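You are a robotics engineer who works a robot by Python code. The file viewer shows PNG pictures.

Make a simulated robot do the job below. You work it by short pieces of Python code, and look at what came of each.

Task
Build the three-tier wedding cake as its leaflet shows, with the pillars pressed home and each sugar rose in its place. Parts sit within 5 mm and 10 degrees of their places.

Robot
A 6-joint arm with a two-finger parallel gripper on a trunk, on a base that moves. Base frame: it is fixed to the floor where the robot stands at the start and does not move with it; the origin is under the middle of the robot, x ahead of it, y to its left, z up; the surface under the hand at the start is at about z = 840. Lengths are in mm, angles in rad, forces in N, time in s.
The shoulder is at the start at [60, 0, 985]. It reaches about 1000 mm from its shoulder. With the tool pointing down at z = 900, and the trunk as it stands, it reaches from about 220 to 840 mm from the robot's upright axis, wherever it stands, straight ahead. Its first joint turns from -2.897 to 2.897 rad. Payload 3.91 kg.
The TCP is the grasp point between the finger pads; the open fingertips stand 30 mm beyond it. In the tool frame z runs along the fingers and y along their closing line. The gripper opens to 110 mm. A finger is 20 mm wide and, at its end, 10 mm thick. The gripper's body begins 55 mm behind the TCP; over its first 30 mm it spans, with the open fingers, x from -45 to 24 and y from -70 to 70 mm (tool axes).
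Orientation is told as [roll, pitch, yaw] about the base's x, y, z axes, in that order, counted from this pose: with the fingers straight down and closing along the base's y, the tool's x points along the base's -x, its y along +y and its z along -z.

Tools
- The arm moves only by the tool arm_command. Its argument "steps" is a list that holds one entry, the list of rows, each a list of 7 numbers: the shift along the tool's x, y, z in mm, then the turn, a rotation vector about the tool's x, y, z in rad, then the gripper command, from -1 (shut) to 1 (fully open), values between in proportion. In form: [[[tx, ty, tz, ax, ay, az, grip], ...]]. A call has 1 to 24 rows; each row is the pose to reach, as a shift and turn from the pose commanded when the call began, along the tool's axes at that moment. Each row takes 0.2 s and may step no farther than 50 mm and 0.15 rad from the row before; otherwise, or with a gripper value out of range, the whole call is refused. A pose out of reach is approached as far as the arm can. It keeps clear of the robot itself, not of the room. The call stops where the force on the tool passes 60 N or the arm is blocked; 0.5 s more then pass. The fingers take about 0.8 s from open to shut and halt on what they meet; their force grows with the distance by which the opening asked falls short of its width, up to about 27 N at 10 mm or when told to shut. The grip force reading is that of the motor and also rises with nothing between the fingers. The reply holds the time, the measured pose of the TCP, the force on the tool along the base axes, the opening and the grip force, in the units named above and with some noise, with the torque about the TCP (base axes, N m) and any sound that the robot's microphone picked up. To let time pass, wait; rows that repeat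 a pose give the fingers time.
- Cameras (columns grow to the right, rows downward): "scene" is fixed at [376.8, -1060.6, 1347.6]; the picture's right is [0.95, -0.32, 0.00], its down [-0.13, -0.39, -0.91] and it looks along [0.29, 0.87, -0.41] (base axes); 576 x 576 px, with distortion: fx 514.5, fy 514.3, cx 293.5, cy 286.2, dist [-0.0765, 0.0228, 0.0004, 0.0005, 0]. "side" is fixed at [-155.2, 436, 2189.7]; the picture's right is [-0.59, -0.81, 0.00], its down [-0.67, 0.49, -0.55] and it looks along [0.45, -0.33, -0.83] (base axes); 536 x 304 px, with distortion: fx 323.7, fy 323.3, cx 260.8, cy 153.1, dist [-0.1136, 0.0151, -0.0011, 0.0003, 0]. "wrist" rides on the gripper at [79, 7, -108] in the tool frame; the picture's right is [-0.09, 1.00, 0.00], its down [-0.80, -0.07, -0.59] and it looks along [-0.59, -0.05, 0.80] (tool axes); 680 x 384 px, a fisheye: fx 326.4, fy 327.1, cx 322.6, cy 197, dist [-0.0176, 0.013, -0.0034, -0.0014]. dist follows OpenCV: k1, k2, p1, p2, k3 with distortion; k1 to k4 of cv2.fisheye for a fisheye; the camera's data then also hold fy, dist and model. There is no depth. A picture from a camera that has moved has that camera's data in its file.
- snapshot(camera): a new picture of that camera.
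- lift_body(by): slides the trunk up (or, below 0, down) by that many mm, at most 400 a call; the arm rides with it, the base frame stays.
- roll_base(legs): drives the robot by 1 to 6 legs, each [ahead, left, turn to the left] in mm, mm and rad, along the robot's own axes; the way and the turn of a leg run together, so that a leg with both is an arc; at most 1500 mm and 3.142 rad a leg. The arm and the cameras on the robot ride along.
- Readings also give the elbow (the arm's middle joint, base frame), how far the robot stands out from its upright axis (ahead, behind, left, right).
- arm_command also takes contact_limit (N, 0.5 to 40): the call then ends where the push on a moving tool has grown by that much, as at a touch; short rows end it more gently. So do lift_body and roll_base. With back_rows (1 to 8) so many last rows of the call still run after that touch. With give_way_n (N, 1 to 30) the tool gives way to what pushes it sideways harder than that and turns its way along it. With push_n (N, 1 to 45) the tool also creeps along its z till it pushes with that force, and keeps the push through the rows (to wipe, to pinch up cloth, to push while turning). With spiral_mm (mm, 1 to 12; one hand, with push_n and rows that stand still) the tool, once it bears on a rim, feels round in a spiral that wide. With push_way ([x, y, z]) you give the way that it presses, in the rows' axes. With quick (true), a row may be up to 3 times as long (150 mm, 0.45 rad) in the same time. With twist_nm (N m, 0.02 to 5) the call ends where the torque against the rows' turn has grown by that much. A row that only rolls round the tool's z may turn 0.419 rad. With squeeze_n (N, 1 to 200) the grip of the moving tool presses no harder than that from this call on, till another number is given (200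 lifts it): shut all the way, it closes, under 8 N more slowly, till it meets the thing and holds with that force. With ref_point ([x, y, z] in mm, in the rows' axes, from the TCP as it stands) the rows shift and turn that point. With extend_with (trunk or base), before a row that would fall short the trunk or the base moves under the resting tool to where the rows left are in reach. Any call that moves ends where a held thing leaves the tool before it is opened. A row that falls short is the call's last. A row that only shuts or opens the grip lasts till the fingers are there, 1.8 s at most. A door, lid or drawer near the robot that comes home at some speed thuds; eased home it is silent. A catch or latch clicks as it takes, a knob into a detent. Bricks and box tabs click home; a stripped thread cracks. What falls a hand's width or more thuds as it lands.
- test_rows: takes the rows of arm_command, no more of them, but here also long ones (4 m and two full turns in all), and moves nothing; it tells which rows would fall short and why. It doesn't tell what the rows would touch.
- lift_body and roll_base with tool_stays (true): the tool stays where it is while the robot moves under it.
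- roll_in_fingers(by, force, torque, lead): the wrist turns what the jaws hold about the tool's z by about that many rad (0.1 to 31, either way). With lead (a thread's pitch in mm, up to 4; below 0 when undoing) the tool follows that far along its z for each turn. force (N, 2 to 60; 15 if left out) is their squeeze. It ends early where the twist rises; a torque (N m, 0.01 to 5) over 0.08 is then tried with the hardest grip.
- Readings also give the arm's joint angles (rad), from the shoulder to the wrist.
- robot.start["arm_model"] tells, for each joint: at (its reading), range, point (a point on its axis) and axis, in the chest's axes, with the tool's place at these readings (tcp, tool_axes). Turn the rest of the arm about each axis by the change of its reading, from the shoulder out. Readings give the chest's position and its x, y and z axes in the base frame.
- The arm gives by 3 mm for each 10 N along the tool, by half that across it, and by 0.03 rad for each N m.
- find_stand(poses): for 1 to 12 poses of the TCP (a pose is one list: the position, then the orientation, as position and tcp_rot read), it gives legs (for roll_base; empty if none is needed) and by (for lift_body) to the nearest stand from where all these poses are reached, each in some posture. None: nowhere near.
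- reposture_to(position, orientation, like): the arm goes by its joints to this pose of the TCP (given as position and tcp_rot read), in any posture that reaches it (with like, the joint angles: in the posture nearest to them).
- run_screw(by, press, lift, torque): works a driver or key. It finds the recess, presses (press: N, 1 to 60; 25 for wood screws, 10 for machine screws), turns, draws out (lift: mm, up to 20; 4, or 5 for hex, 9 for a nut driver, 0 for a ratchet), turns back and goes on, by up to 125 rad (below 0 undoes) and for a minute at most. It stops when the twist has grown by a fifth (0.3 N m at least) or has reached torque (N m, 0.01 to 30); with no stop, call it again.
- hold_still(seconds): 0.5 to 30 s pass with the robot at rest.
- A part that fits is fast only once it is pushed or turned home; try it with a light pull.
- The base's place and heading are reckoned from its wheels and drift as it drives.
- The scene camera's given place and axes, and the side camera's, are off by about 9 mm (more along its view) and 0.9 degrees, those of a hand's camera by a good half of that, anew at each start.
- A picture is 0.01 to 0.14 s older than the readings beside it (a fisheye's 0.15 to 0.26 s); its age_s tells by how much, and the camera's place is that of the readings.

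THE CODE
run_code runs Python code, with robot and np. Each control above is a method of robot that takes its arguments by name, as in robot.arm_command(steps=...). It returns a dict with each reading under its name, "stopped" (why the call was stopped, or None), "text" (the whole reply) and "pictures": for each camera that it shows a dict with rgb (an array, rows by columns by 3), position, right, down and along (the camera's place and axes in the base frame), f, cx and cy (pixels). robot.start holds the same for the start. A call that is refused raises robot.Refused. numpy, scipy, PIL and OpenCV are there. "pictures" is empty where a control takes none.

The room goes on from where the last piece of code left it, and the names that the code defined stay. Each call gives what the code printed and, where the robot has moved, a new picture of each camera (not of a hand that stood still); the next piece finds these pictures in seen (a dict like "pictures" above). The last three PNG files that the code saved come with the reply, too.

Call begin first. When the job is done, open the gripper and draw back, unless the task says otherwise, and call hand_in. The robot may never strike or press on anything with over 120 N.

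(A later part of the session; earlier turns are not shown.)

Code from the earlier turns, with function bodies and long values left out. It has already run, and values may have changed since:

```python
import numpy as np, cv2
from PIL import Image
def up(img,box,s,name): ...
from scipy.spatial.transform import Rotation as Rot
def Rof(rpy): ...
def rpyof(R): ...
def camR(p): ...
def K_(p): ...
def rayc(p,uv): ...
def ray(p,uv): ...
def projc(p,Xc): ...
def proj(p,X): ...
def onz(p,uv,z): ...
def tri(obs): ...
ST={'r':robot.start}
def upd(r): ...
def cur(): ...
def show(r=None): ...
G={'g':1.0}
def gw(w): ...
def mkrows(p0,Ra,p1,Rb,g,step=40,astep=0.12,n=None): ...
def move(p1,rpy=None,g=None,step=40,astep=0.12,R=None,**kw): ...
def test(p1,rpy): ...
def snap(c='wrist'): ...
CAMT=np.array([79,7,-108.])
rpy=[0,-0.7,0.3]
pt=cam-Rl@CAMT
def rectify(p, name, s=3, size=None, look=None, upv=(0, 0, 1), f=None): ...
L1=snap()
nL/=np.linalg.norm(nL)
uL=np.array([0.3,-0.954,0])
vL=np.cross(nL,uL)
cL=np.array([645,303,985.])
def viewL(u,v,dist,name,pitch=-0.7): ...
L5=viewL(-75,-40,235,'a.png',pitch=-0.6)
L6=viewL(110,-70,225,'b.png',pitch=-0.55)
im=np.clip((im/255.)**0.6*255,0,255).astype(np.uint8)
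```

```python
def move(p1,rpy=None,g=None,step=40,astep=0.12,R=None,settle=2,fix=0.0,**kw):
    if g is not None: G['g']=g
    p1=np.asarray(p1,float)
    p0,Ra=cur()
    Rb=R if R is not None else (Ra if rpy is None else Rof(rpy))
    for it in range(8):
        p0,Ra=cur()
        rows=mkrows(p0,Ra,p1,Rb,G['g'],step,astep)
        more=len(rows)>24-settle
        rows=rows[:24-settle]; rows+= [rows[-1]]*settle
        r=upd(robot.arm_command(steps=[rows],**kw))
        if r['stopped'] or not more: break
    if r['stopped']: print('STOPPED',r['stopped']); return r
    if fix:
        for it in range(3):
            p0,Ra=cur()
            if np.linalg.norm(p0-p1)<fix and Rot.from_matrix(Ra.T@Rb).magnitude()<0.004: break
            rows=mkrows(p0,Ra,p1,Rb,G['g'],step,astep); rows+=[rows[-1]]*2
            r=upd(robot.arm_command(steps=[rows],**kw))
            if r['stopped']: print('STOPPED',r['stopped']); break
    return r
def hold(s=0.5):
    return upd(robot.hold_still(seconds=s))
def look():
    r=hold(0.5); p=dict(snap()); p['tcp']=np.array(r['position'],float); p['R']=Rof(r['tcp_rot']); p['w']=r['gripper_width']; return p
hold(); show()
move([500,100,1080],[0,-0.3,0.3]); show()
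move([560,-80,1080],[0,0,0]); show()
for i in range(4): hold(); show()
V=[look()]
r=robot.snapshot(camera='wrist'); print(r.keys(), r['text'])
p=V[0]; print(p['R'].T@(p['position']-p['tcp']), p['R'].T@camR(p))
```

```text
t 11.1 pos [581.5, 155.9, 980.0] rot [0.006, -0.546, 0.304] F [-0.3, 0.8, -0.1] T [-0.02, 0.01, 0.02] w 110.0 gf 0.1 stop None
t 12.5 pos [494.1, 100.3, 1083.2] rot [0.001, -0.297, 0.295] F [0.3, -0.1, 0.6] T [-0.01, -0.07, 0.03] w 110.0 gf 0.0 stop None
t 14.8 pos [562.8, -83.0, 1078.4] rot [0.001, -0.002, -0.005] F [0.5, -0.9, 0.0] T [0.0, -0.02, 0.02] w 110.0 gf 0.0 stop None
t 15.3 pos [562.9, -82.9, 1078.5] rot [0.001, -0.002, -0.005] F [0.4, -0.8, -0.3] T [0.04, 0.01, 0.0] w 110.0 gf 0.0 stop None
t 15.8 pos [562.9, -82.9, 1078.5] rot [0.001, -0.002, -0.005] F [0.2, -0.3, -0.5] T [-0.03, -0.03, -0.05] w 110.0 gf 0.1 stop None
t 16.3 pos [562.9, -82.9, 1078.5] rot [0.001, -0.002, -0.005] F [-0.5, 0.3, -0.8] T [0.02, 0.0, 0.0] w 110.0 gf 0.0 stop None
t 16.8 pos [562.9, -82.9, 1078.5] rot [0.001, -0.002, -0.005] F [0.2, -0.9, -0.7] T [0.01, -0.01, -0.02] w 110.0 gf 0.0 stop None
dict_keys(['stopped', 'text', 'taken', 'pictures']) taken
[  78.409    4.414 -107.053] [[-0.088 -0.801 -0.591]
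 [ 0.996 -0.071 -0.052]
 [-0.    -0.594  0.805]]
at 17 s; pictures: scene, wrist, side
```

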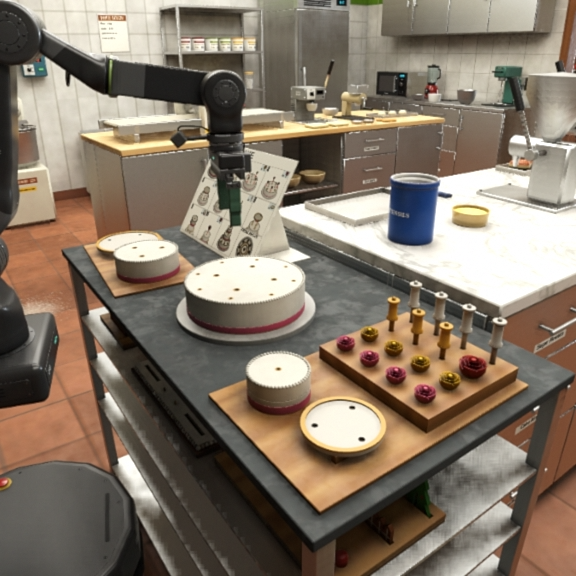

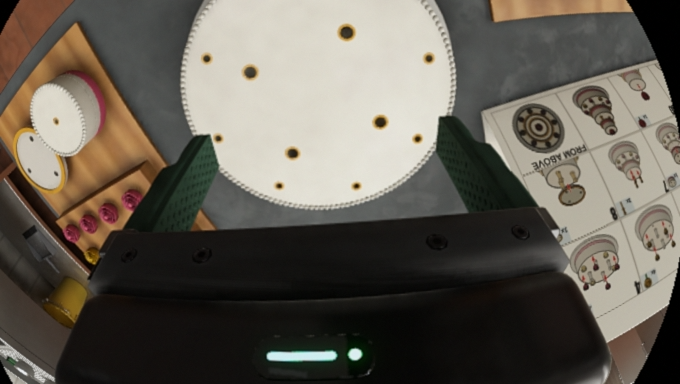

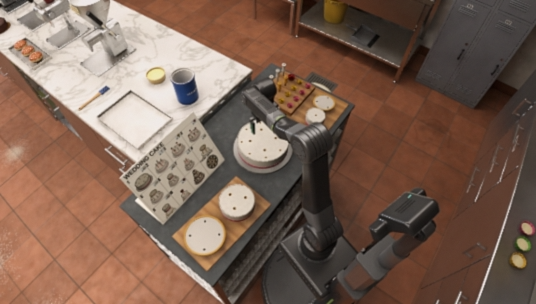

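```python
C={'p':cur()[0],'R':cur()[1]}
def cmove(p1,rpy=None,g=None,step=40,astep=0.12,R=None,settle=2,**kw):
    if g is not None: G['g']=g
    p1=np.asarray(p1,float)
    Rb=R if R is not None else (C['R'] if rpy is None else Rof(rpy))
    for it in range(8):
        p0,Ra=C['p'],C['R']
        rows=mkrows(p0,Ra,p1,Rb,G['g'],step,astep)
        more=len(rows)>24-settle
        rows=rows[:24-settle]; rows+= [rows[-1]]*settle
        r=upd(robot.arm_command(steps=[rows],**kw))
        C['p']=p0+Ra@np.array(rows[-1][:3]); C['R']=Ra@Rot.from_rotvec(rows[-1][3:6]).as_matrix()
        if r['stopped']:
            print('STOPPED',r['stopped']); C['p'],C['R']=cur(); break
        if not more: break
    return r
def rep(p):
    r=ST['r']
    print('err',p['tcp']-C['p'],Rot.from_matrix(p['R']@C['R'].T).as_rotvec(),'cam',p['R'].T@(p['position']-p['tcp']),'base',r['robot x, y, heading'],r['chest position'])
for pos,rpy in [([520,-80,1080],[0,0,0]),([520,-80,1020],[0,0,0]),([540,-100,1040],[0,0,0.7]),([540,-70,1040],[0,0,-0.7]),([560,-60,1040],[0,0,-1.4]),([560,-110,1040],[0,0,0]),([560,-120,1040],[0,0,1.4]),([500,-80,1040],[0,0.3,0]),([560,-80,1040],[0,-0.3,0]),([540,-60,1040],[0.3,0,0]),([540,-100,1040],[-0.3,0,0]),([562.9,-82.9,1078.5],[0,0,0])]:
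    cmove(pos,rpy); p=look(); V.append(p); rep(p)
def sheet(L,name,cols=3,s=0.75):
    ims=[cv2.resize(p['rgb'],None,fx=s,fy=s,interpolation=cv2.INTER_AREA) for p in L]
    while len(ims)%cols: ims.append(np.zeros_like(ims[0]))
    Image.fromarray(np.vstack([np.hstack(ims[i:i+cols]) for i in range(0,len(ims),cols)])).save(name)
sheet(V[1:],'a.png')
```

```text
err [-0.4  1.8  2.9] [ 0.001 -0.003  0.006] cam [  77.751    4.078 -109.03 ] base [-0.4, -4.4, 0.001] [1.8, -0.2, 986.2]
err [0.4 1.4 1.5] [ 0.001 -0.003  0.006] cam [  78.444    4.982 -109.631] base [-0.4, -4.4, 0.001] [1.8, -0.2, 986.2]
err [-0.2  2.2  1.2] [ 0.003 -0.002  0.003] cam [  79.965    6.24  -108.415] base [-0.4, -4.4, 0.001] [1.9, -0.3, 986.2]
err [-2.4  3.1  0.7] [ 0.006 -0.001  0.006] cam [  75.366    7.709 -109.537] base [-0.4, -4.4, 0.001] [1.9, -0.2, 986.2]
err [-0.3  4.   0.6] [0.003 0.002 0.004] cam [  76.412    6.519 -107.785] base [-0.4, -4.4, 0.001] [2.0, -0.2, 986.2]
err [-0.2  3.3  1. ] [-0.003  0.001  0.003] cam [  78.197    3.608 -108.833] base [-0.4, -4.4, 0.001] [2.0, -0.3, 986.2]
err [0.1 3.6 1.9] [0.005 0.003 0.003] cam [  80.818    7.054 -107.597] base [-0.4, -4.4, 0.001] [2.0, -0.3, 986.2]
err [0.2 3.2 1.8] [-0.001  0.004  0.004] cam [  77.796    3.659 -108.386] base [-0.4, -4.4, 0.001] [2.0, -0.2, 986.2]
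err [0.3 3.9 0.9] [0.006 0.002 0.004] cam [  78.685    4.668 -108.877] base [-0.4, -4.4, 0.001] [1.7, -0.2, 986.2]
err [-1.3  3.2  3.9] [ 0.002 -0.004  0.004] cam [  77.798    4.222 -107.313] base [-0.4, -4.4, 0.001] [1.9, -0.3, 986.2]
err [-0.2  3.7  1.5] [ 0.003 -0.003  0.004] cam [  79.15     5.145 -107.971] base [-0.4, -4.4, 0.001] [1.9, -0.1, 986.2]
err [0.9 2.3 0.7] [-0.002  0.003  0.003] cam [  78.91     4.62  -107.873] base [-0.4, -4.4, 0.001] [2.0, -0.2, 986.2]
at 47 s; pictures: scene, wrist, side, a.png
```

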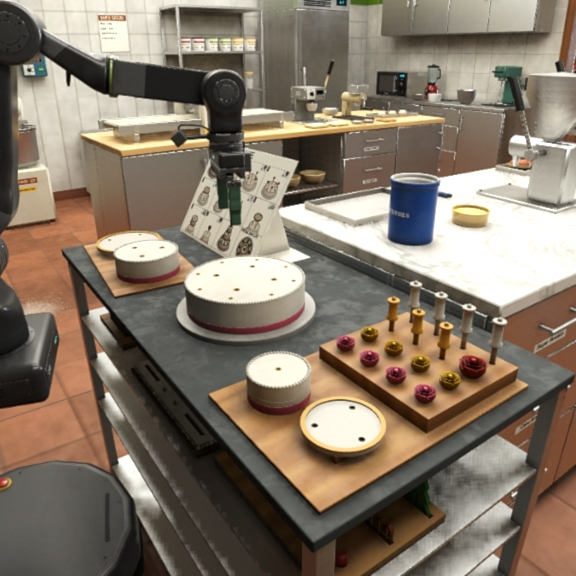

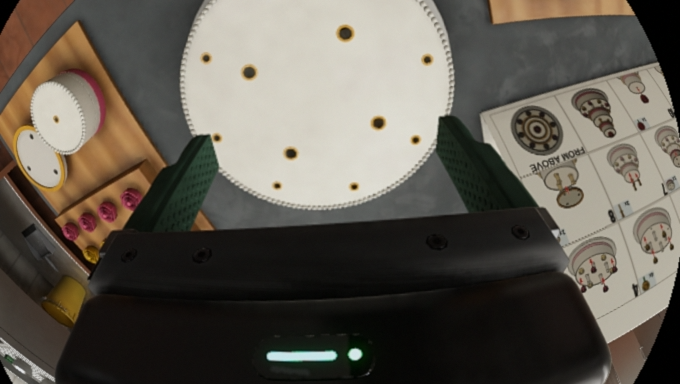

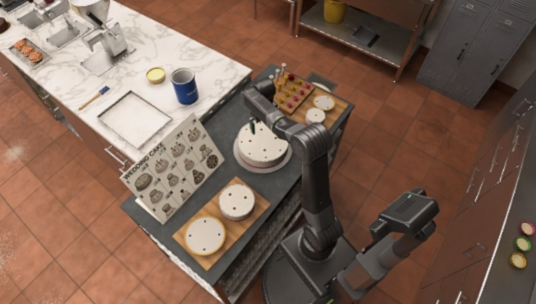

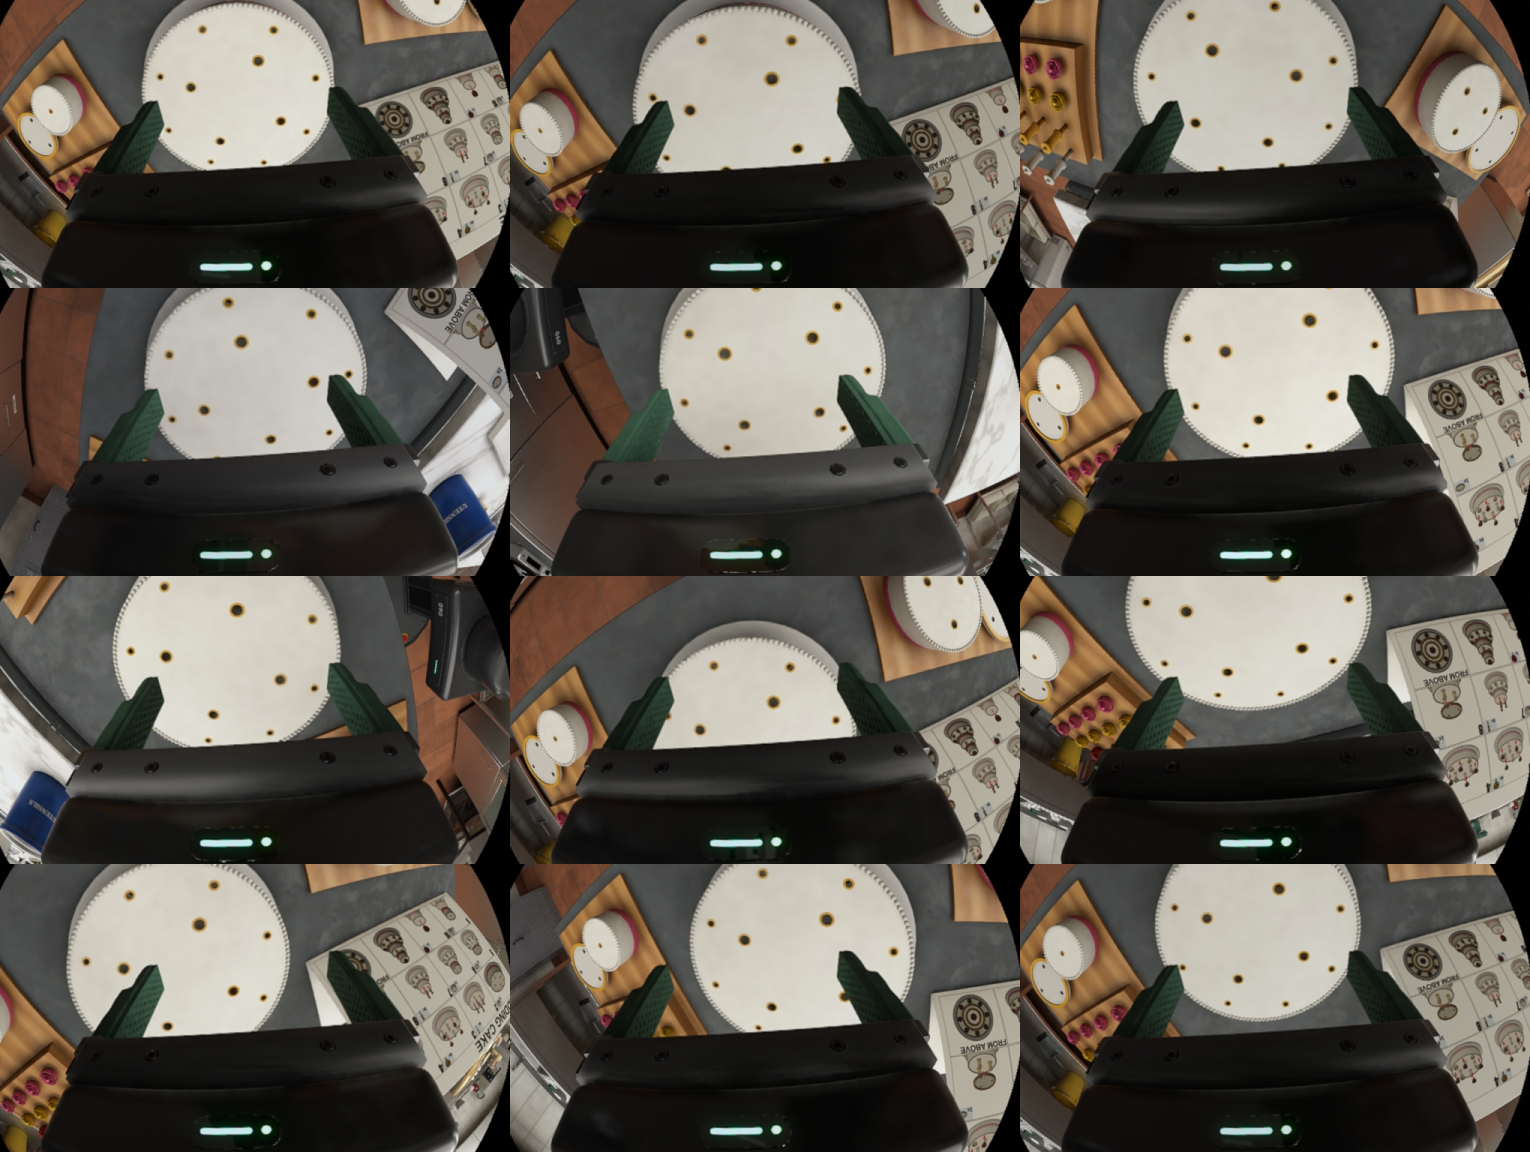

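```python
from scipy import ndimage as ndi
from scipy.optimize import least_squares
def holes(p,dbg=False):
    im=p['rgb'].astype(float); b=im[...,2]
    bg=cv2.medianBlur(p['rgb'][...,2].copy(),41).astype(float)
    white=(b>150)&(np.abs(im[...,0]-b)<45)
    m=(~white)
    lab,n=ndi.label(m); out=[]
    for i,sl in enumerate(ndi.find_objects(lab),1):
        a=(lab[sl]==i).sum()
        if a<25 or a>900: continue
        y0,y1,x0,x1=sl[0].start-2,sl[0].stop+2,sl[1].start-2,sl[1].stop+2
        if y0<0 or x0<0 or y1>384 or x1>680: continue
        sub=im[y0:y1,x0:x1]; mm=lab[y0:y1,x0:x1]==i
        if ((sub[...,0]-sub[...,2])[mm]>60).mean()<0.2: continue
        md=ndi.binary_dilation(mm,iterations=2)
        ring=sub[...,2][md&~ndi.binary_dilation(mm)]
        w=np.clip((np.median(ring)-sub[...,2])/(np.median(ring)-90),0,1)*md
        w[w<0.08]=0
        yy,xx=np.mgrid[y0:y1,x0:x1]
        out.append(((w*xx).sum()/w.sum(),(w*yy).sum()/w.sum(),w.sum()))
    return np.array(out).reshape(-1,3)
for p in V[:3]:
    h=holes(p); X=onz(p,h[:,:2],910); print(np.c_[h,X])
```

```text
[[ 346.179   32.003  255.21   522.119  -62.006  910.   ]
 [ 428.469   57.902  105.604  547.212    8.299  910.   ]
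 [ 206.287   58.188   96.234  528.452 -183.759  910.   ]
 [ 249.924   71.862  204.69   547.775 -146.938  910.   ]
 [ 379.869  121.63   187.186  606.683  -36.396  910.   ]
 [  55.673  120.837   33.42   549.87  -393.253  910.   ]
 [ 217.457  138.009   77.416  607.388 -191.526  910.   ]
 [ 417.195  138.344   81.08   626.29     0.236  910.   ]
 [ 292.06   152.846  156.648  632.165 -121.264  910.   ]
 [ 278.736  185.451   60.682  668.542 -140.517  910.   ]
 [ 355.956  185.724   65.393  676.399  -61.426  910.   ]]
[[ 269.467   38.996  117.906  479.894 -122.65   910.   ]
 [ 364.438   39.653  125.262  487.846  -42.51   910.   ]
 [ 343.955   80.834  218.946  524.457  -62.297  910.   ]
 [ 213.158  102.021   80.828  530.673 -184.701  910.   ]
 [ 420.476  103.727   89.496  549.84     8.389  910.   ]
 [ 254.1    115.922  167.613  550.188 -147.826  910.   ]
 [  67.266  148.024   29.738  549.041 -395.107  910.   ]
 [ 373.988  161.118  148.542  609.577  -36.614  910.   ]
 [ 224.464  173.327   61.824  609.957 -192.244  910.   ]
 [ 408.384  175.283   62.621  629.362    0.269  910.   ]
 [ 293.192  187.756  116.77   635.008 -121.849  910.   ]
 [ 280.524  215.469   47.991  671.483 -141.516  910.   ]
 [ 351.364  216.399   49.397  679.723  -61.926  910.   ]]
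[[ 621.715   10.814  110.585  428.848  185.678  910.   ]
 [ 255.366   52.997  193.919  480.01  -122.472  910.   ]
 [ 374.793   53.724  203.455  487.963  -42.04   910.   ]
 [ 348.549  104.852  341.38   524.769  -61.918  910.   ]
 [ 239.403  146.559  242.27   550.583 -147.593  910.   ]
 [  39.704  173.849   32.341  547.302 -389.085  910.   ]
 [ 382.939  197.824  196.337  609.995  -35.98   910.   ]
 [ 208.216  209.968   79.293  610.246 -191.928  910.   ]]
at 47 s; pictures: none, as the robot has not moved
```

```python
def pattern(c,a,r1,r2):
    # 4 pillar holes then 8 rose holes (even = in line with the pillars)
    A=a+np.arange(4)*np.pi/2; B=a+np.arange(8)*np.pi/4
    return np.r_[np.c_[c[0]+r1*np.cos(A),c[1]+r1*np.sin(A),np.full(4,c[2])],np.c_[c[0]+r2*np.cos(B),c[1]+r2*np.sin(B),np.full(8,c[2])]]
X0=pattern([579,-92,910],np.arctan2(55.5,29.5),63,105)
OB=[]
for i,p in enumerate(V):
    h=holes(p); X=onz(p,h[:,:2],910)
    for hh,x in zip(h,X):
        d=np.linalg.norm(X0-x,axis=1); j=d.argmin()
        if d[j]<14: OB.append((i,j,hh[0],hh[1]))
OB=np.array(OB); print(len(OB))
Rc0=np.mean([p['R'].T@camR(p) for p in V],0); U,_,Vt=np.linalg.svd(Rc0); Rc0=U@Vt
def posefrom(p,mode):
    if mode=='tcp': return p['tcp'],p['R']
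    R=camR(p)@Rc0.T; U,_,Vt=np.linalg.svd(R); R=U@Vt
    return p['position']-R@CAMT,R
def res(x,mode):
    Xs=pattern(x[6:9],x[9],x[10],x[11]); Rc=Rc0@Rot.from_rotvec(x[3:6]).as_matrix(); out=[]
    for i,p in enumerate(V):
        o=OB[OB[:,0]==i]; t,R=posefrom(p,mode)
        out.append(projc(p,(Xs[o[:,1].astype(int)]-(t+R@x[:3]))@(R@Rc))-o[:,2:])
    return np.concatenate(out).ravel()
for mode in('tcp','cam'):
    s=least_squares(res,np.r_[CAMT,0,0,0,579,-92,910,1.08,63,105],args=(mode,),loss='soft_l1')
    print(mode,s.x,np.sqrt(np.mean(s.fun**2)))
    e=s.fun.reshape(-1,2)
    print(np.array([np.r_[e[OB[:,0]==i].mean(0),e[OB[:,0]==i].std(0)] for i in range(len(V))]))
```

```text
114
tcp [  69.932    5.999 -110.96    -0.008    0.      -0.004  586.613  -90.007  919.088    1.084   61.609  102.456] 0.5585641284594052
[[ 0.414  0.1    0.182  0.082]
 [-0.115 -0.533  0.092  0.137]
 [ 0.602 -0.517  0.358  0.411]
 [ 0.493  0.538  0.11   0.09 ]
 [ 1.434  1.087  0.245  0.082]
 [-0.273 -0.219  0.12   0.208]
 [-0.704  0.348  0.19   0.164]
 [ 0.028 -0.08   0.169  0.091]
 [-0.913  0.462  0.152  0.148]
 [-0.439 -0.296  0.254  0.309]
 [ 0.302 -0.071  0.333  0.241]
 [-0.265  0.073  0.223  0.369]
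 [-0.265 -0.454  0.118  0.209]]
cam [  68.752    3.469 -110.885   -0.003    0.007   -0.004  586.584  -92.9    920.924    1.086   61.001  101.398] 0.7609804193967314
[[ 0.512  0.586  0.112  0.21 ]
 [ 0.328 -0.947  0.332  0.168]
 [ 0.114 -0.202  0.198  0.285]
 [-0.525 -0.039  0.258  0.114]
 [-1.924 -1.159  0.5    0.151]
 [ 0.729  0.388  0.266  0.171]
 [ 0.35   0.197  0.408  0.158]
 [ 0.051  0.273  0.155  0.324]
 [ 0.585 -0.117  0.194  0.207]
 [-0.552 -0.36   0.224  0.265]
 [-0.145  0.397  0.283  0.385]
 [-0.66   1.908  0.292  0.34 ]
 [ 0.141 -0.345  0.143  0.205]]
at 47 s; pictures: none, as the robot has not moved
```

```python
s=least_squares(res,np.r_[CAMT,0,0,0,579,-92,910,1.08,63,105],args=('tcp',),loss='soft_l1')
J=s.jac; cov=np.linalg.inv(J.T@J)*0.56**2*9; print(np.sqrt(np.diag(cov)))
CAL={'t':s.x[:3].copy(),'R':Rc0@Rot.from_rotvec(s.x[3:6]).as_matrix()}
def fixcam(p):
    R=p['R']@CAL['R']; p['position_raw']=p.get('position_raw',p['position'])
    p['position']=p['tcp']+p['R']@CAL['t']; p['right'],p['down'],p['along']=R.T
    return p
def projT(p,X): return projc(p,(np.asarray(X,float).reshape(-1,3)-CAL['t'])@CAL['R'])
def crop(p,box,s,name=None,pts=None,gamma=1.0,lines=None,grid=0):
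    x0,y0,x1,y1=[int(v) for v in box]; H,Wd=p['rgb'].shape[:2]
    x0=max(x0,0);y0=max(y0,0);x1=min(x1,Wd);y1=min(y1,H)
    im=cv2.resize(np.ascontiguousarray(p['rgb'][y0:y1,x0:x1]),None,fx=s,fy=s,interpolation=cv2.INTER_CUBIC)
    if gamma!=1: im=np.clip((im/255.)**gamma*255,0,255).astype(np.uint8)
    T=lambda q:(np.asarray(q,float).reshape(-1,2)-[x0,y0]+0.5)*s-0.5
    if pts is not None:
        for q in T(pts): cv2.drawMarker(im,(int(round(q[0])),int(round(q[1]))),(255,0,0),cv2.MARKER_CROSS,9,1)
    if lines is not None:
        for L in lines: cv2.polylines(im,[np.round(T(L)*16).astype(np.int32)],False,(0,140,255),1,cv2.LINE_AA,4)
    if grid:
        for x in range((x0//grid+1)*grid,x1,grid):
            u=int(T([x,0])[0,0]); cv2.line(im,(u,0),(u,8),(0,255,0),1); cv2.putText(im,str(x),(u-12,20),0,0.4,(0,255,0),1)
        for y in range((y0//grid+1)*grid,y1,grid):
            v=int(T([0,y])[0,1]); cv2.line(im,(0,v),(8,v),(0,255,0),1); cv2.putText(im,str(y),(10,v+4),0,0.4,(0,255,0),1)
    if name: Image.fromarray(im).save(name)
    return im
p=V[7]
F=[[x,y,z] for x in(-10,10) for y in (55,-55,65,-65) for z in (30,)]
print(projT(p,F))
a=crop(V[4],(160,110,240,200),8,pts=projT(p,F),gamma=0.6,grid=10); b=crop(V[7],(420,100,500,190),8,pts=projT(p,F),gamma=0.6,grid=10)
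Image.fromarray(np.hstack([a,b])).save('a.png')
```

```text
[1.667 1.554 1.091 0.005 0.006 0.004 0.304 0.279 1.993 0.004 0.593 0.892]
[[432.629 149.26 ]
 [219.701 164.697]
 [450.678 148.525]
 [202.56  166.484]
 [435.793 112.981]
 [210.216 130.402]
 [454.809 112.718]
 [192.342 132.918]]
at 47 s; pictures: a.png
```

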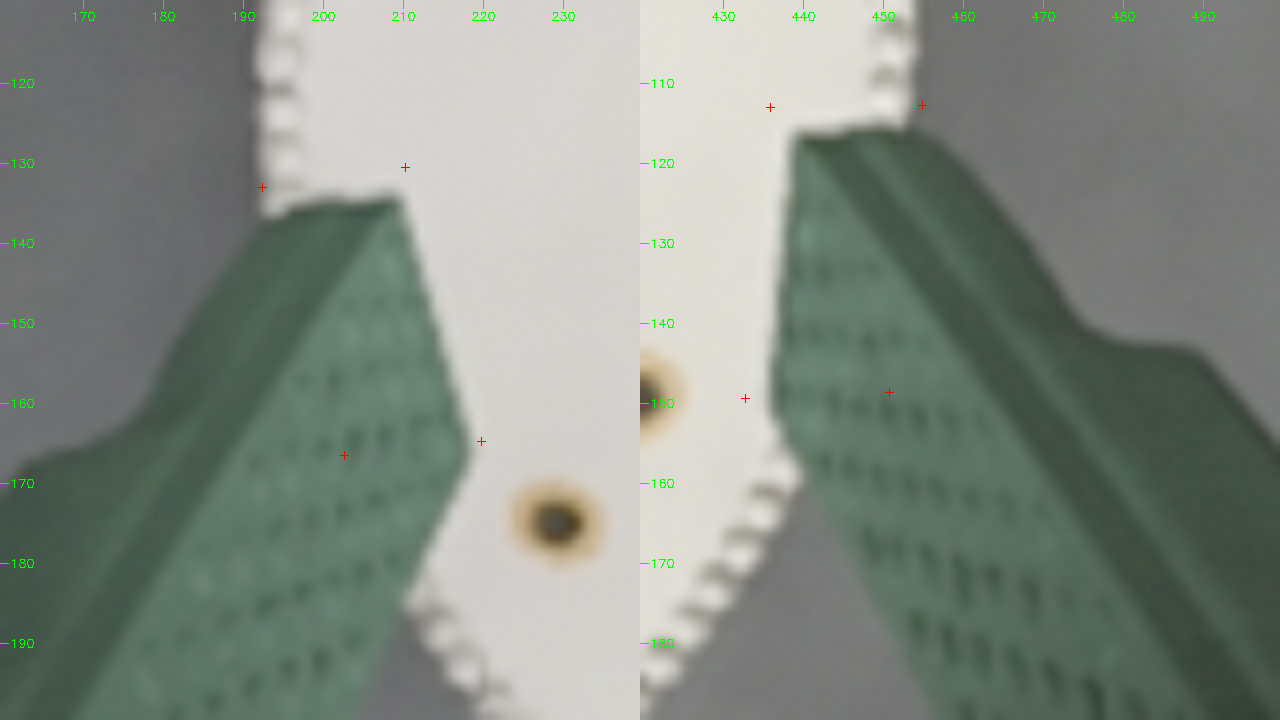

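```python
_look=look
def look(): return fixcam(_look())
for p in V: fixcam(p)
C['p']=C['p']+np.array([0,3,1.5]); C['R']=Rot.from_rotvec([0.002,0,0.004]).as_matrix()@C['R']
M=[]
for pos,rpy in [([430,170,1080],[0,0,0]),([380,330,1080],[0,0,0.3]),([380,190,1050],[0,0,1.2]),([350,370,1050],[0,0,1.2])]:
    cmove(pos,rpy); p=look(); M.append(p); rep(p)
sheet(M,'a.png',2,1.0)
```

```text
err [-1.2  0.8 -2.3] [-0.004  0.003  0.003] cam [  69.932    5.999 -110.96 ] base [-0.4, -4.4, 0.001] [0.2, 0.5, 985.0]
err [ 0.2 -0.6 -1.5] [-0.005 -0.003 -0.003] cam [  69.932    5.999 -110.96 ] base [-0.4, -4.4, 0.001] [0.1, 1.0, 985.0]
err [-0.4 -3.7 -4.1] [-0.003 -0.001 -0.004] cam [  69.932    5.999 -110.96 ] base [-0.4, -4.4, 0.001] [0.1, 0.5, 985.0]
err [-2.1  2.4 -3.6] [-0.003 -0.001 -0.006] cam [  69.932    5.999 -110.96 ] base [-0.4, -4.4, 0.001] [0.1, 1.6, 984.6]
at 57 s; pictures: scene, wrist, side, a.png
```

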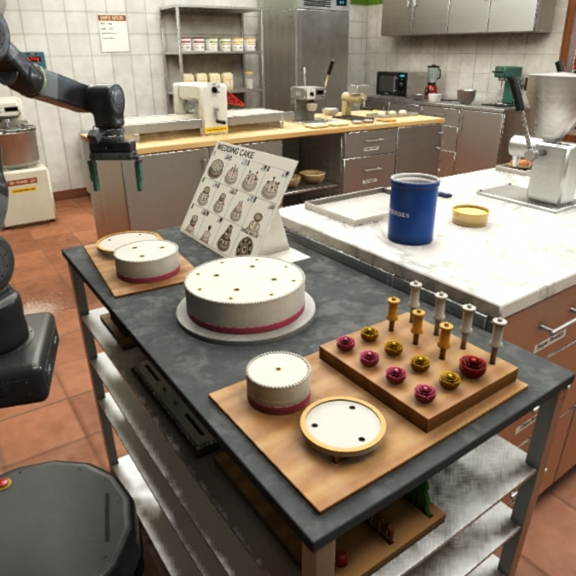

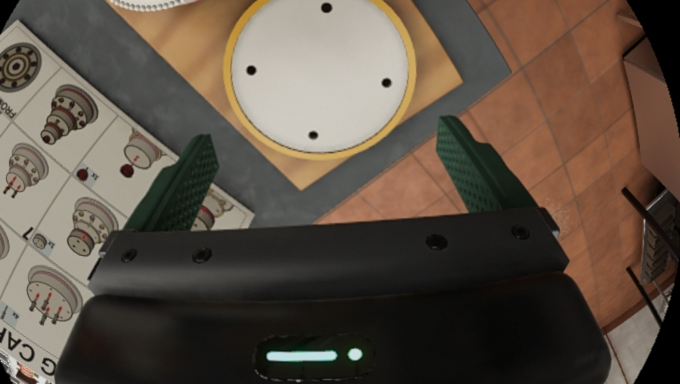

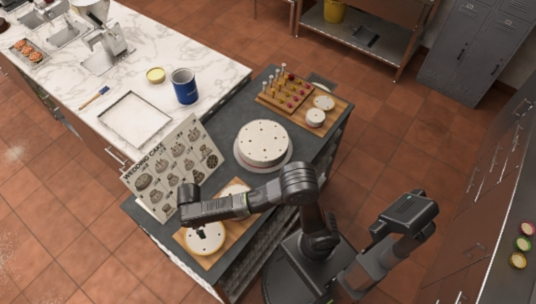

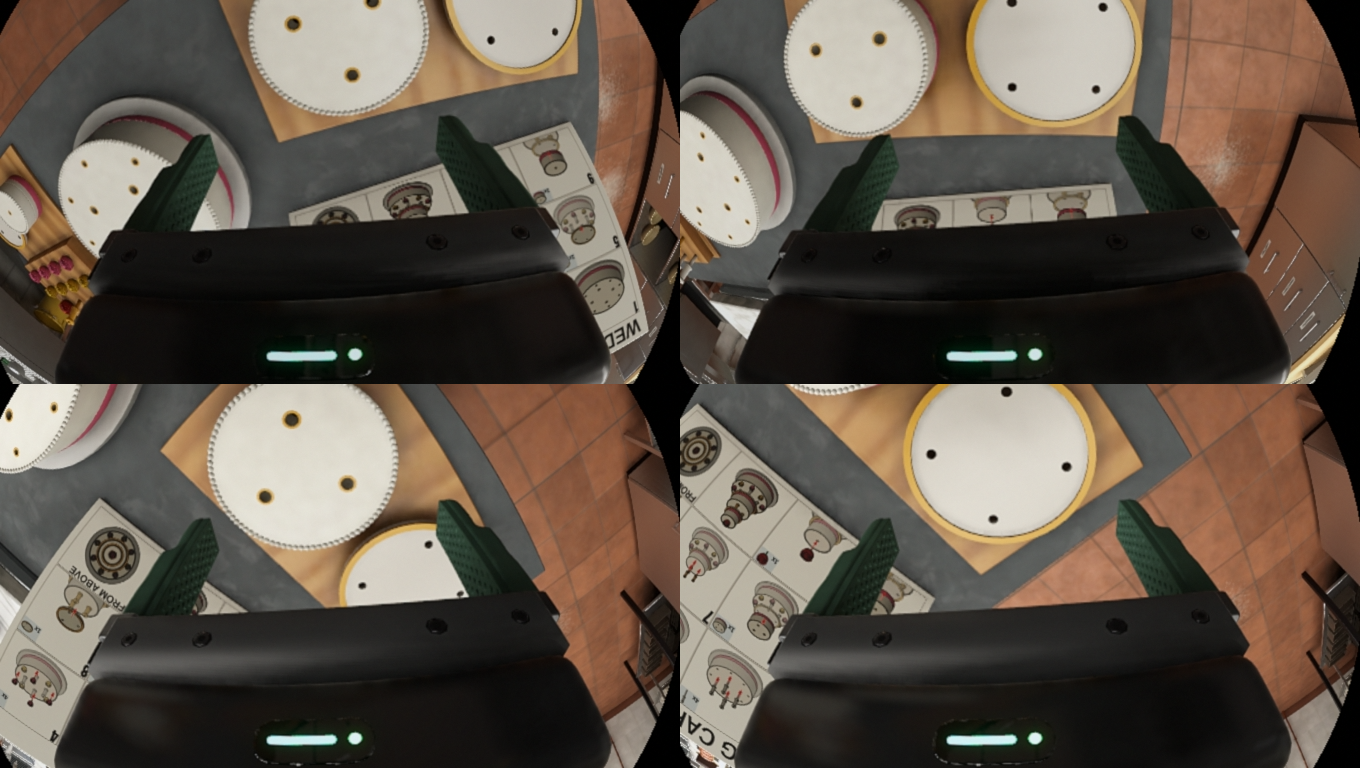

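```python
def dark(p,uv,r=11):
    x,y=int(uv[0]),int(uv[1]); y0=max(y-r,0); sub=p['rgb'][y0:y+r+1,x-r:x+r+1,2].astype(float)
    bg=np.percentile(sub,80); w=np.clip((bg-sub)/(bg-90),0,1); w[w<0.15]=0
    yy,xx=np.mgrid[y0:y0+sub.shape[0],x-r:x+r+1]
    return np.array([(w*xx).sum(),(w*yy).sum()])/w.sum()
def trid(L,r=11): return tri([(p,dark(p,uv,r)) for p,uv in L])
mh=[trid([(M[0],(293,23)),(M[1],(135,50)),(M[2],(292,36))]),trid([(M[0],(352,75)),(M[1],(176,102)),(M[2],(265,112))]),trid([(M[1],(199,39)),(M[2],(347,99))])]
for m in mh: print(m)
mh=np.array([m[0] for m in mh]); mc=mh.mean(0); print(mc,np.linalg.norm(mh-mc,axis=1),np.degrees(np.arctan2(*(mh-mc)[:,1::-1].T)))
print('mid rim',np.linalg.norm(onz(M[2],[(207,76),(398,76),(305,166)],mc[2])-mc,axis=1))
ph=[trid([(M[0],(490,40)),(M[1],(332,87)),(M[2],(362,202)),(M[3],(251,70))],8),trid([(M[0],(555,32)),(M[1],(416,89)),(M[3],(313,135))],8),trid([(M[1],(423,7)),(M[3],(386,83))],7),trid([(M[2],(428,160)),(M[3],(326,8))],7)]
for m in ph: print(m)
ph=np.array([m[0] for m in ph]); pc=ph.mean(0); print(pc,np.linalg.norm(ph-pc,axis=1),np.degrees(np.arctan2(*(ph-pc)[:,1::-1].T)))
print('plate rim',np.linalg.norm(onz(M[3],[(223,70),(416,70),(320,160),(231,70),(408,70)],pc[2]+4)-pc,axis=1))
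print('board',tri([(M[0],(279,141)),(M[1],(137,142)),(M[2],(162,67))]),tri([(M[0],(578,72)),(M[1],(436,138)),(M[3],(301,190))]))
print('board3',onz(M[3],[(463,82)],846), 'table',onz(M[3],[(511,72)],840))
print('base rim',np.linalg.norm(onz(V[0],[(181,75),(456,75),(315,210)],919)-[586.6,-90,919],axis=1))
```

```text
(array([387.457, 146.534, 904.038]), [array([-1.4,  0. ]), array([ 0.4, -0.7]), array([-0.3,  1.5])])
(array([438.106, 193.45 , 903.773]), [array([-1.4, -0. ]), array([ 0.4, -0.6]), array([-0.1,  1.4])])
(array([372.199, 213.107, 903.24 ]), [array([-0. , -0.8]), array([-0.7,  0.5])])
[399.254 184.364 903.684] [39.629 39.9   39.476] [-107.32    13.164  133.266]
mid rim [77.872 78.515 77.393]
(array([409.38 , 344.713, 866.056]), [array([-1.4, -0.2]), array([ 1.4, -0.5]), array([0.1, 1.2]), array([-0.9, -0.6])])
(array([389.02 , 428.625, 870.933]), [array([-0. , -0.4]), array([ 1.1, -0.2]), array([-1.4, -0.4])])
(array([305.564, 396.478, 911.441]), [array([-0.1, -0.4]), array([-0.3,  0.3])])
(array([322.818, 326.474, 862.213]), [array([ 0.1, -0.1]), array([-0.2,  0.1])])
[356.696 374.072 877.661] [61.419 63.766 65.25  60.431] [ -29.13    59.352  156.337 -125.441]
plate rim [81.624 88.174 85.981 74.239 80.893]
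board (array([527.699, 108.81 , 846.486]), [array([-0.5, -0. ]), array([ 0.2, -0.4]), array([-0.3,  0.7])]) (array([431.433, 472.109, 877.175]), [array([ 1.2, -0.3]), array([ 4.9, -1.9]), array([-6.4, -3.1])])
board3 [[225.721 449.683 846.   ]] table [[164.227 460.99  840.   ]]
base rim [124.422 125.302 126.494]
at 57 s; pictures: none, as the robot has not moved
```

```python
M2=[]
for pos,rpy in [([330,200,1060],[0,0.35,0.3]),([380,0,1080],[0,0.35,0.3]),([480,-300,1080],[0,0.3,0.0]),([600,-400,1080],[0,0,-0.5]),([680,-400,1080],[0,-0.4,-0.3]),([700,-330,1080],[0,-0.3,-0.7])]:
    cmove(pos,rpy); p=look(); M2.append(p); rep(p)
sheet(M2,'a.png',2,1.0)
```

```text
err [-1.4  0.9 -0.1] [-0.001  0.002 -0.002] cam [  69.932    5.999 -110.96 ] base [-0.4, -4.4, 0.001] [0.1, 1.1, 984.6]
err [ 1.5  0.1 -2.6] [-0.001  0.002 -0.002] cam [  69.932    5.999 -110.96 ] base [-0.4, -4.4, 0.001] [0.3, 0.3, 985.2]
err [-4.5  1.5  4.9] [0.001 0.004 0.003] cam [  69.932    5.999 -110.96 ] base [-0.4, -4.4, 0.001] [0.7, -1.6, 985.0]
err [-0.2  0.2 -0.5] [0.    0.    0.003] cam [  69.932    5.999 -110.96 ] base [-0.4, -4.4, 0.001] [1.1, -2.0, 985.0]
err [-0.4  1.1  0.7] [-0.004  0.001 -0.003] cam [  69.932    5.999 -110.96 ] base [-0.4, -4.4, 0.001] [1.1, -1.9, 985.0]
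err [-1.2  2.2 -0.8] [-0.005  0.002 -0.002] cam [  69.932    5.999 -110.96 ] base [-0.4, -4.4, 0.001] [3.0, -2.3, 984.9]
at 72 s; pictures: scene, wrist, side, a.png
```

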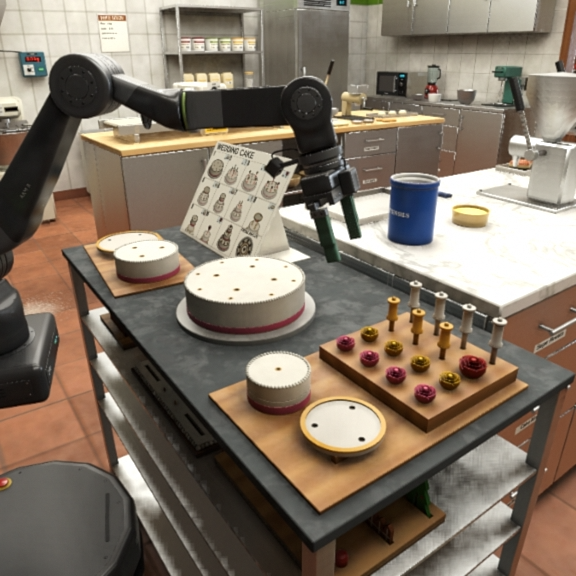

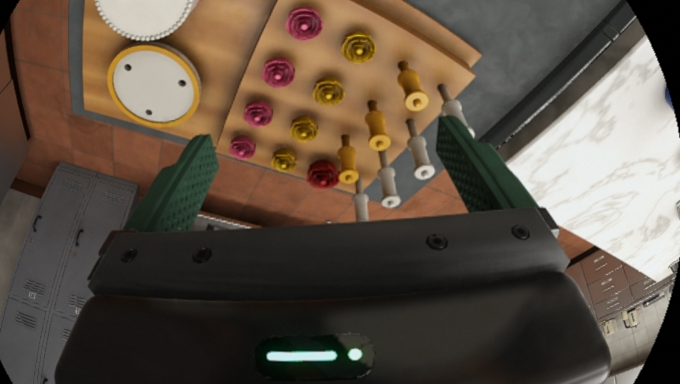

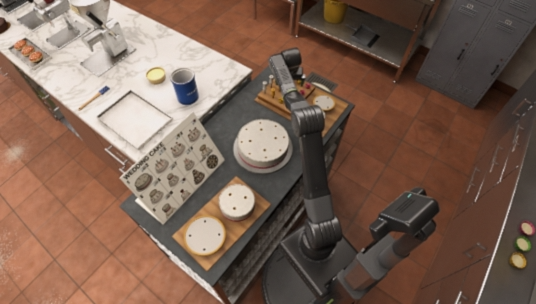

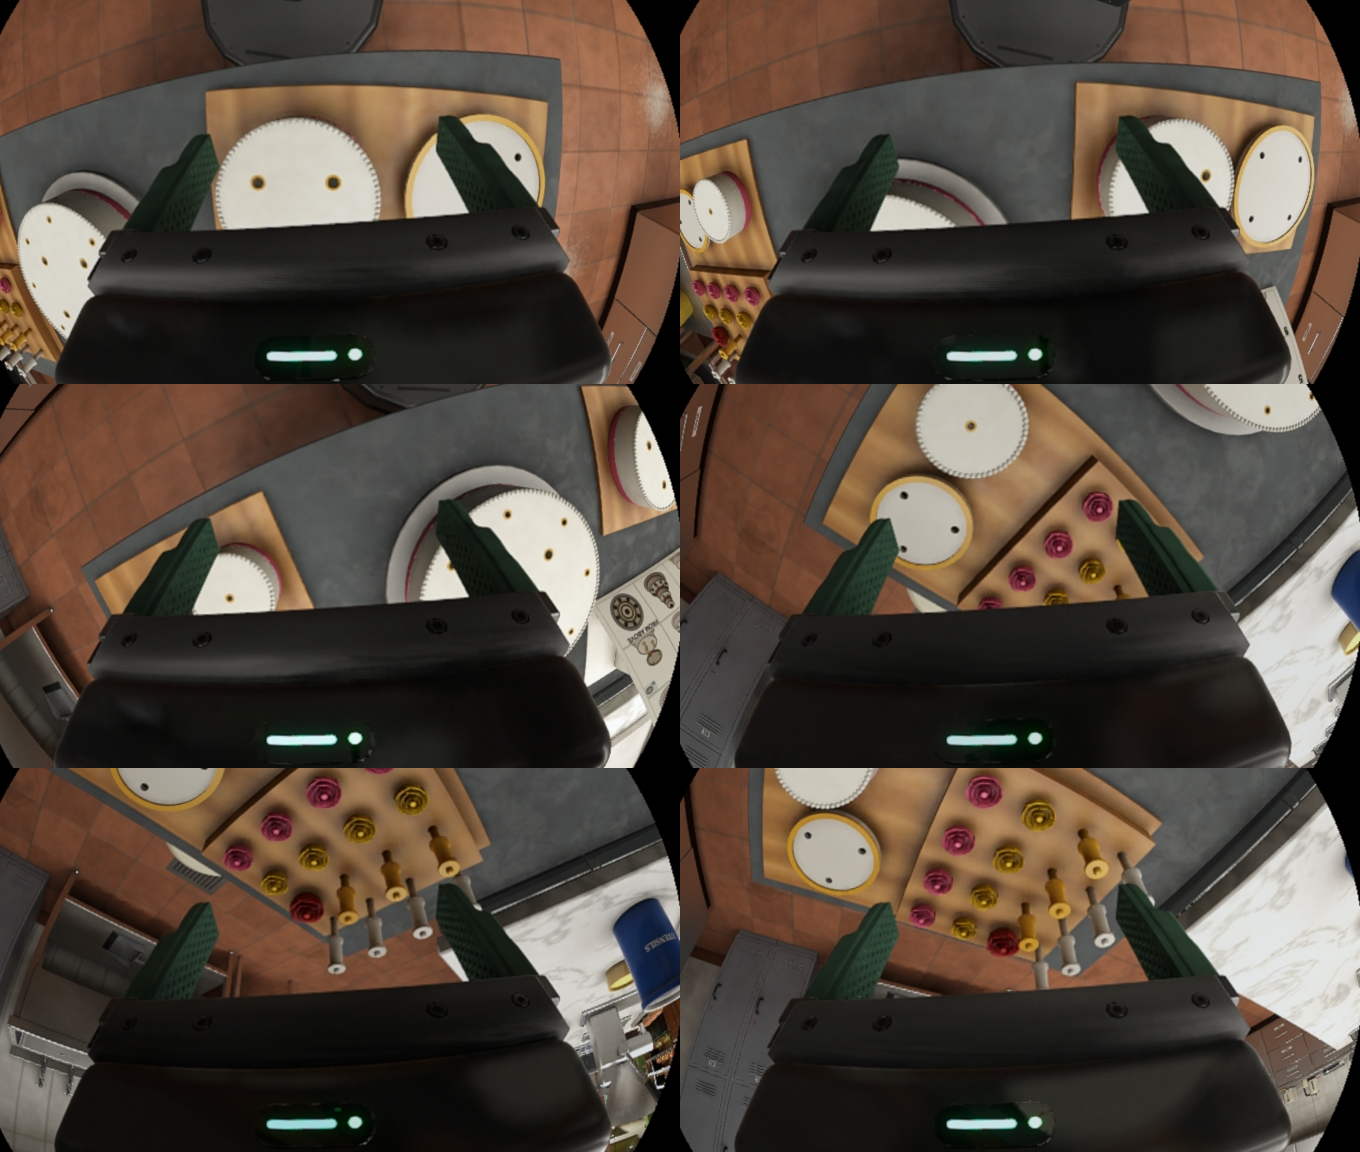

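```python
E=np.r_[onz(M2[0],[(400,51),(560,58),(100,94),(250,60)],840),onz(M2[1],[(640,81),(350,64),(100,90)],840),onz(M2[3],[(123,137)],840),onz(M2[2],[(300,62)],840)]
print(E)
k=np.polyfit(E[:,1],E[:,0],1); TH=np.arctan(-k[0]); print(k,TH,np.degrees(TH))
N=np.array([np.cos(TH),np.sin(TH),0]); T=np.array([-np.sin(TH),np.cos(TH),0])
print(E@N,E@T)
def nt(X): X=np.asarray(X,float); return np.stack([X@N,X@T,X[...,2]],-1)
print('left board',nt(onz(M2[0],[(206,93),(548,102)],846)),nt([527.7,108.8,846]))
print('mid',nt(mc),'plate',nt(pc),'cake',nt([586.6,-90,919]))
print('top tier',tri([(M2[2],dark(M2[2],(229,214),7)),(M2[3],dark(M2[3],(291,42),8))]))
X=tri([(M2[2],dark(M2[2],(229,214),7)),(M2[3],dark(M2[3],(291,42),8))])[0]; tc=X
print(np.linalg.norm(onz(M2[3],[(236,42),(348,42),(291,94)],X[2])-X,axis=1))
sh=[trid([(M2[3],(224,111)),(M2[5],(128,67))],6),trid([(M2[3],(275,145)),(M2[5],(182,83))],6),trid([(M2[3],(223,165)),(M2[5],(149,112)),(M2[4],(144,19))],5)]
for m in sh: print(m)
print('pillar tops')
for a,b in [((449,101),(417,101)),((394,124),(379,142)),((348,149),(348,175)),((422,164),(424,172)),((376,183),(391,201))]:
    X,e=tri([(M2[4],a),(M2[5],b)]); print(X,nt(X),e)
print('base edge',onz(M2[0],[(203,0),(382,0),(240,58),(345,50)],250))
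```

```text
[[ 229.671  255.533  840.   ]
 [ 162.374  459.76   840.   ]
 [ 335.899  -97.74   840.   ]
 [ 273.789  101.452  840.   ]
 [ 163.078  458.677  840.   ]
 [ 308.199    6.673  840.   ]
 [ 385.156 -314.373  840.   ]
 [ 527.249 -676.761  840.   ]
 [ 411.825 -325.509  840.   ]]
[ -0.313 306.202] 0.3034775882608725 17.387984984156933
[295.539 292.349 291.341 291.596 292.697 296.109 273.608 300.911 295.731] [ 175.221  390.226 -193.654   14.996  388.982  -85.735 -415.107 -803.398 -433.704]
left board [[320.729 -36.987 846.   ]
 [349.684 361.417 846.   ]] [536.1  -53.87 846.  ]
mid [436.104  56.626 903.684] plate [452.184 250.383 877.661] cake [ 532.898 -261.187  919.   ]
top tier (array([ 566.402, -413.268,  893.755]), [array([0.3, 0.1]), array([-0.4,  0. ])])
[49.737 51.735 51.105]
(array([ 586.88 , -520.854,  866.882]), [array([ 0. , -0.3]), array([0.1, 0.3])])
(array([ 653.484, -500.768,  865.955]), [array([ 0. , -0.3]), array([0.1, 0.3])])
(array([ 637.904, -570.858,  864.255]), [array([-0.2, -0.3]), array([0. , 0.4]), array([ 0.3, -0.1])])
pillar tops
[ 812.49  -317.788  935.179] [ 680.394 -546.072  935.179] [array([ 0.1, -0.5]), array([0.1, 0.5])]
[ 833.064 -377.424  930.239] [ 682.206 -609.13   930.239] [array([-0. ,  0.3]), array([-0.1, -0.3])]
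[ 847.499 -432.592  934.236] [ 679.495 -666.091  934.236] [array([ 0.1, -0.9]), array([0.1, 0.8])]
[ 884.007 -358.85   951.516] [ 736.371 -606.629  951.516] [array([ 0. , -0.2]), array([0. , 0.2])]
[ 906.106 -417.538  948.199] [ 739.922 -669.239  948.199] [array([ 0. , -0.3]), array([0. , 0.3])]
base edge [[  58.171 -257.707  250.   ]
 [ -30.376  269.019  250.   ]
 [ 226.834  -94.783  250.   ]
 [ 147.403  198.53   250.   ]]
at 72 s; pictures: none, as the robot has not moved
```

```python
move([480,-150,1160],[0,0,0]); show()
r=upd(robot.roll_base(legs=[[-42,0,0],[0,0,float(TH)],[0,-532,0],[20,0,0]])); print(r['text'])
```

```text
t 74.3 pos [483.5, -153.9, 1160.9] rot [0.002, -0.005, 0.004] F [0.5, -0.7, 0.3] T [-0.03, 0.01, -0.02] w 110.0 gf 0.0 stop None
clock: 79.7
position: [648.7, -499.4, 1161.1]
tcp_rot: [0.002, -0.004, 0.317]
force: [0.0, 0.2, 0.0]
wrist_torque: [0.0, 0.03, 0.02]
gripper_width: 110.0
grip_force: 0.0
joint angles: [0.206, 0.309, 0.0, 1.243, 0.003, 1.585, -0.209]
elbow: [279.5, -475.1, 1410.1]
trunk travel left (down, up): [-400.0, 140.0]
robot x, y, heading: [141.9, -501.7, 0.313]
stands out: [533.0, 280.0, 280.0, 280.0]
chest position: [141.7, -500.1, 983.8]
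chest axes: [[0.951, 0.3092, -0.0008], [-0.3092, 0.951, 0.0004], [0.0009, -0.0001, 1.0]]
at 80 s; pictures: scene, wrist, side
```

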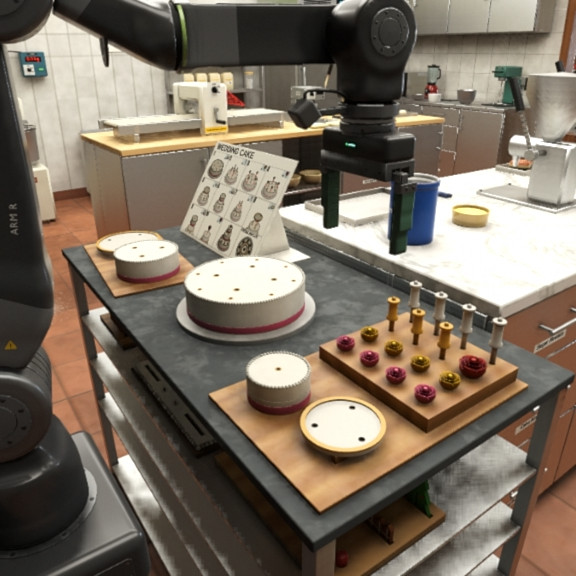

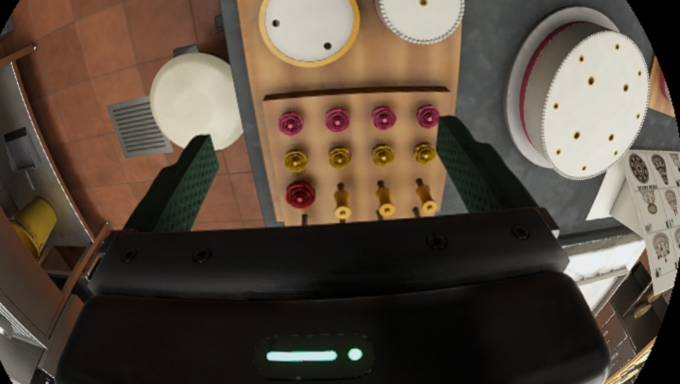

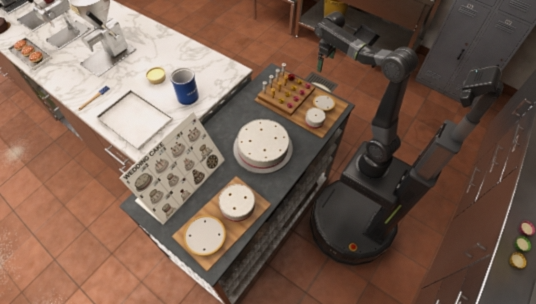

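```python
def Wp(n,t,z): return n*N+t*T+np.array([0,0,z])
RK=[]
for q,rpy in [((620,-640,1040),[0,0,TH]),((730,-640,1060),[0,0,TH]),((700,-600,1050),[0,0,TH-0.9]),((700,-690,1050),[0,0,TH+0.9]),((640,-640,1010),[0,-0.7,TH]),((740,-560,1030),[0,0,TH])]:
    move(Wp(*q),rpy); p=look(); RK.append(p); print(nt(p['tcp']))
sheet(RK,'a.png',2,1.0)
```

```text
[ 616.901 -640.106 1039.   ]
[ 731.224 -639.44  1062.5  ]
[ 702.583 -600.397 1048.2  ]
[ 697.035 -691.397 1049.2  ]
[ 641.938 -639.459 1012.2  ]
[ 739.52  -562.084 1029.7  ]
at 96 s; pictures: scene, wrist, side, a.png
```

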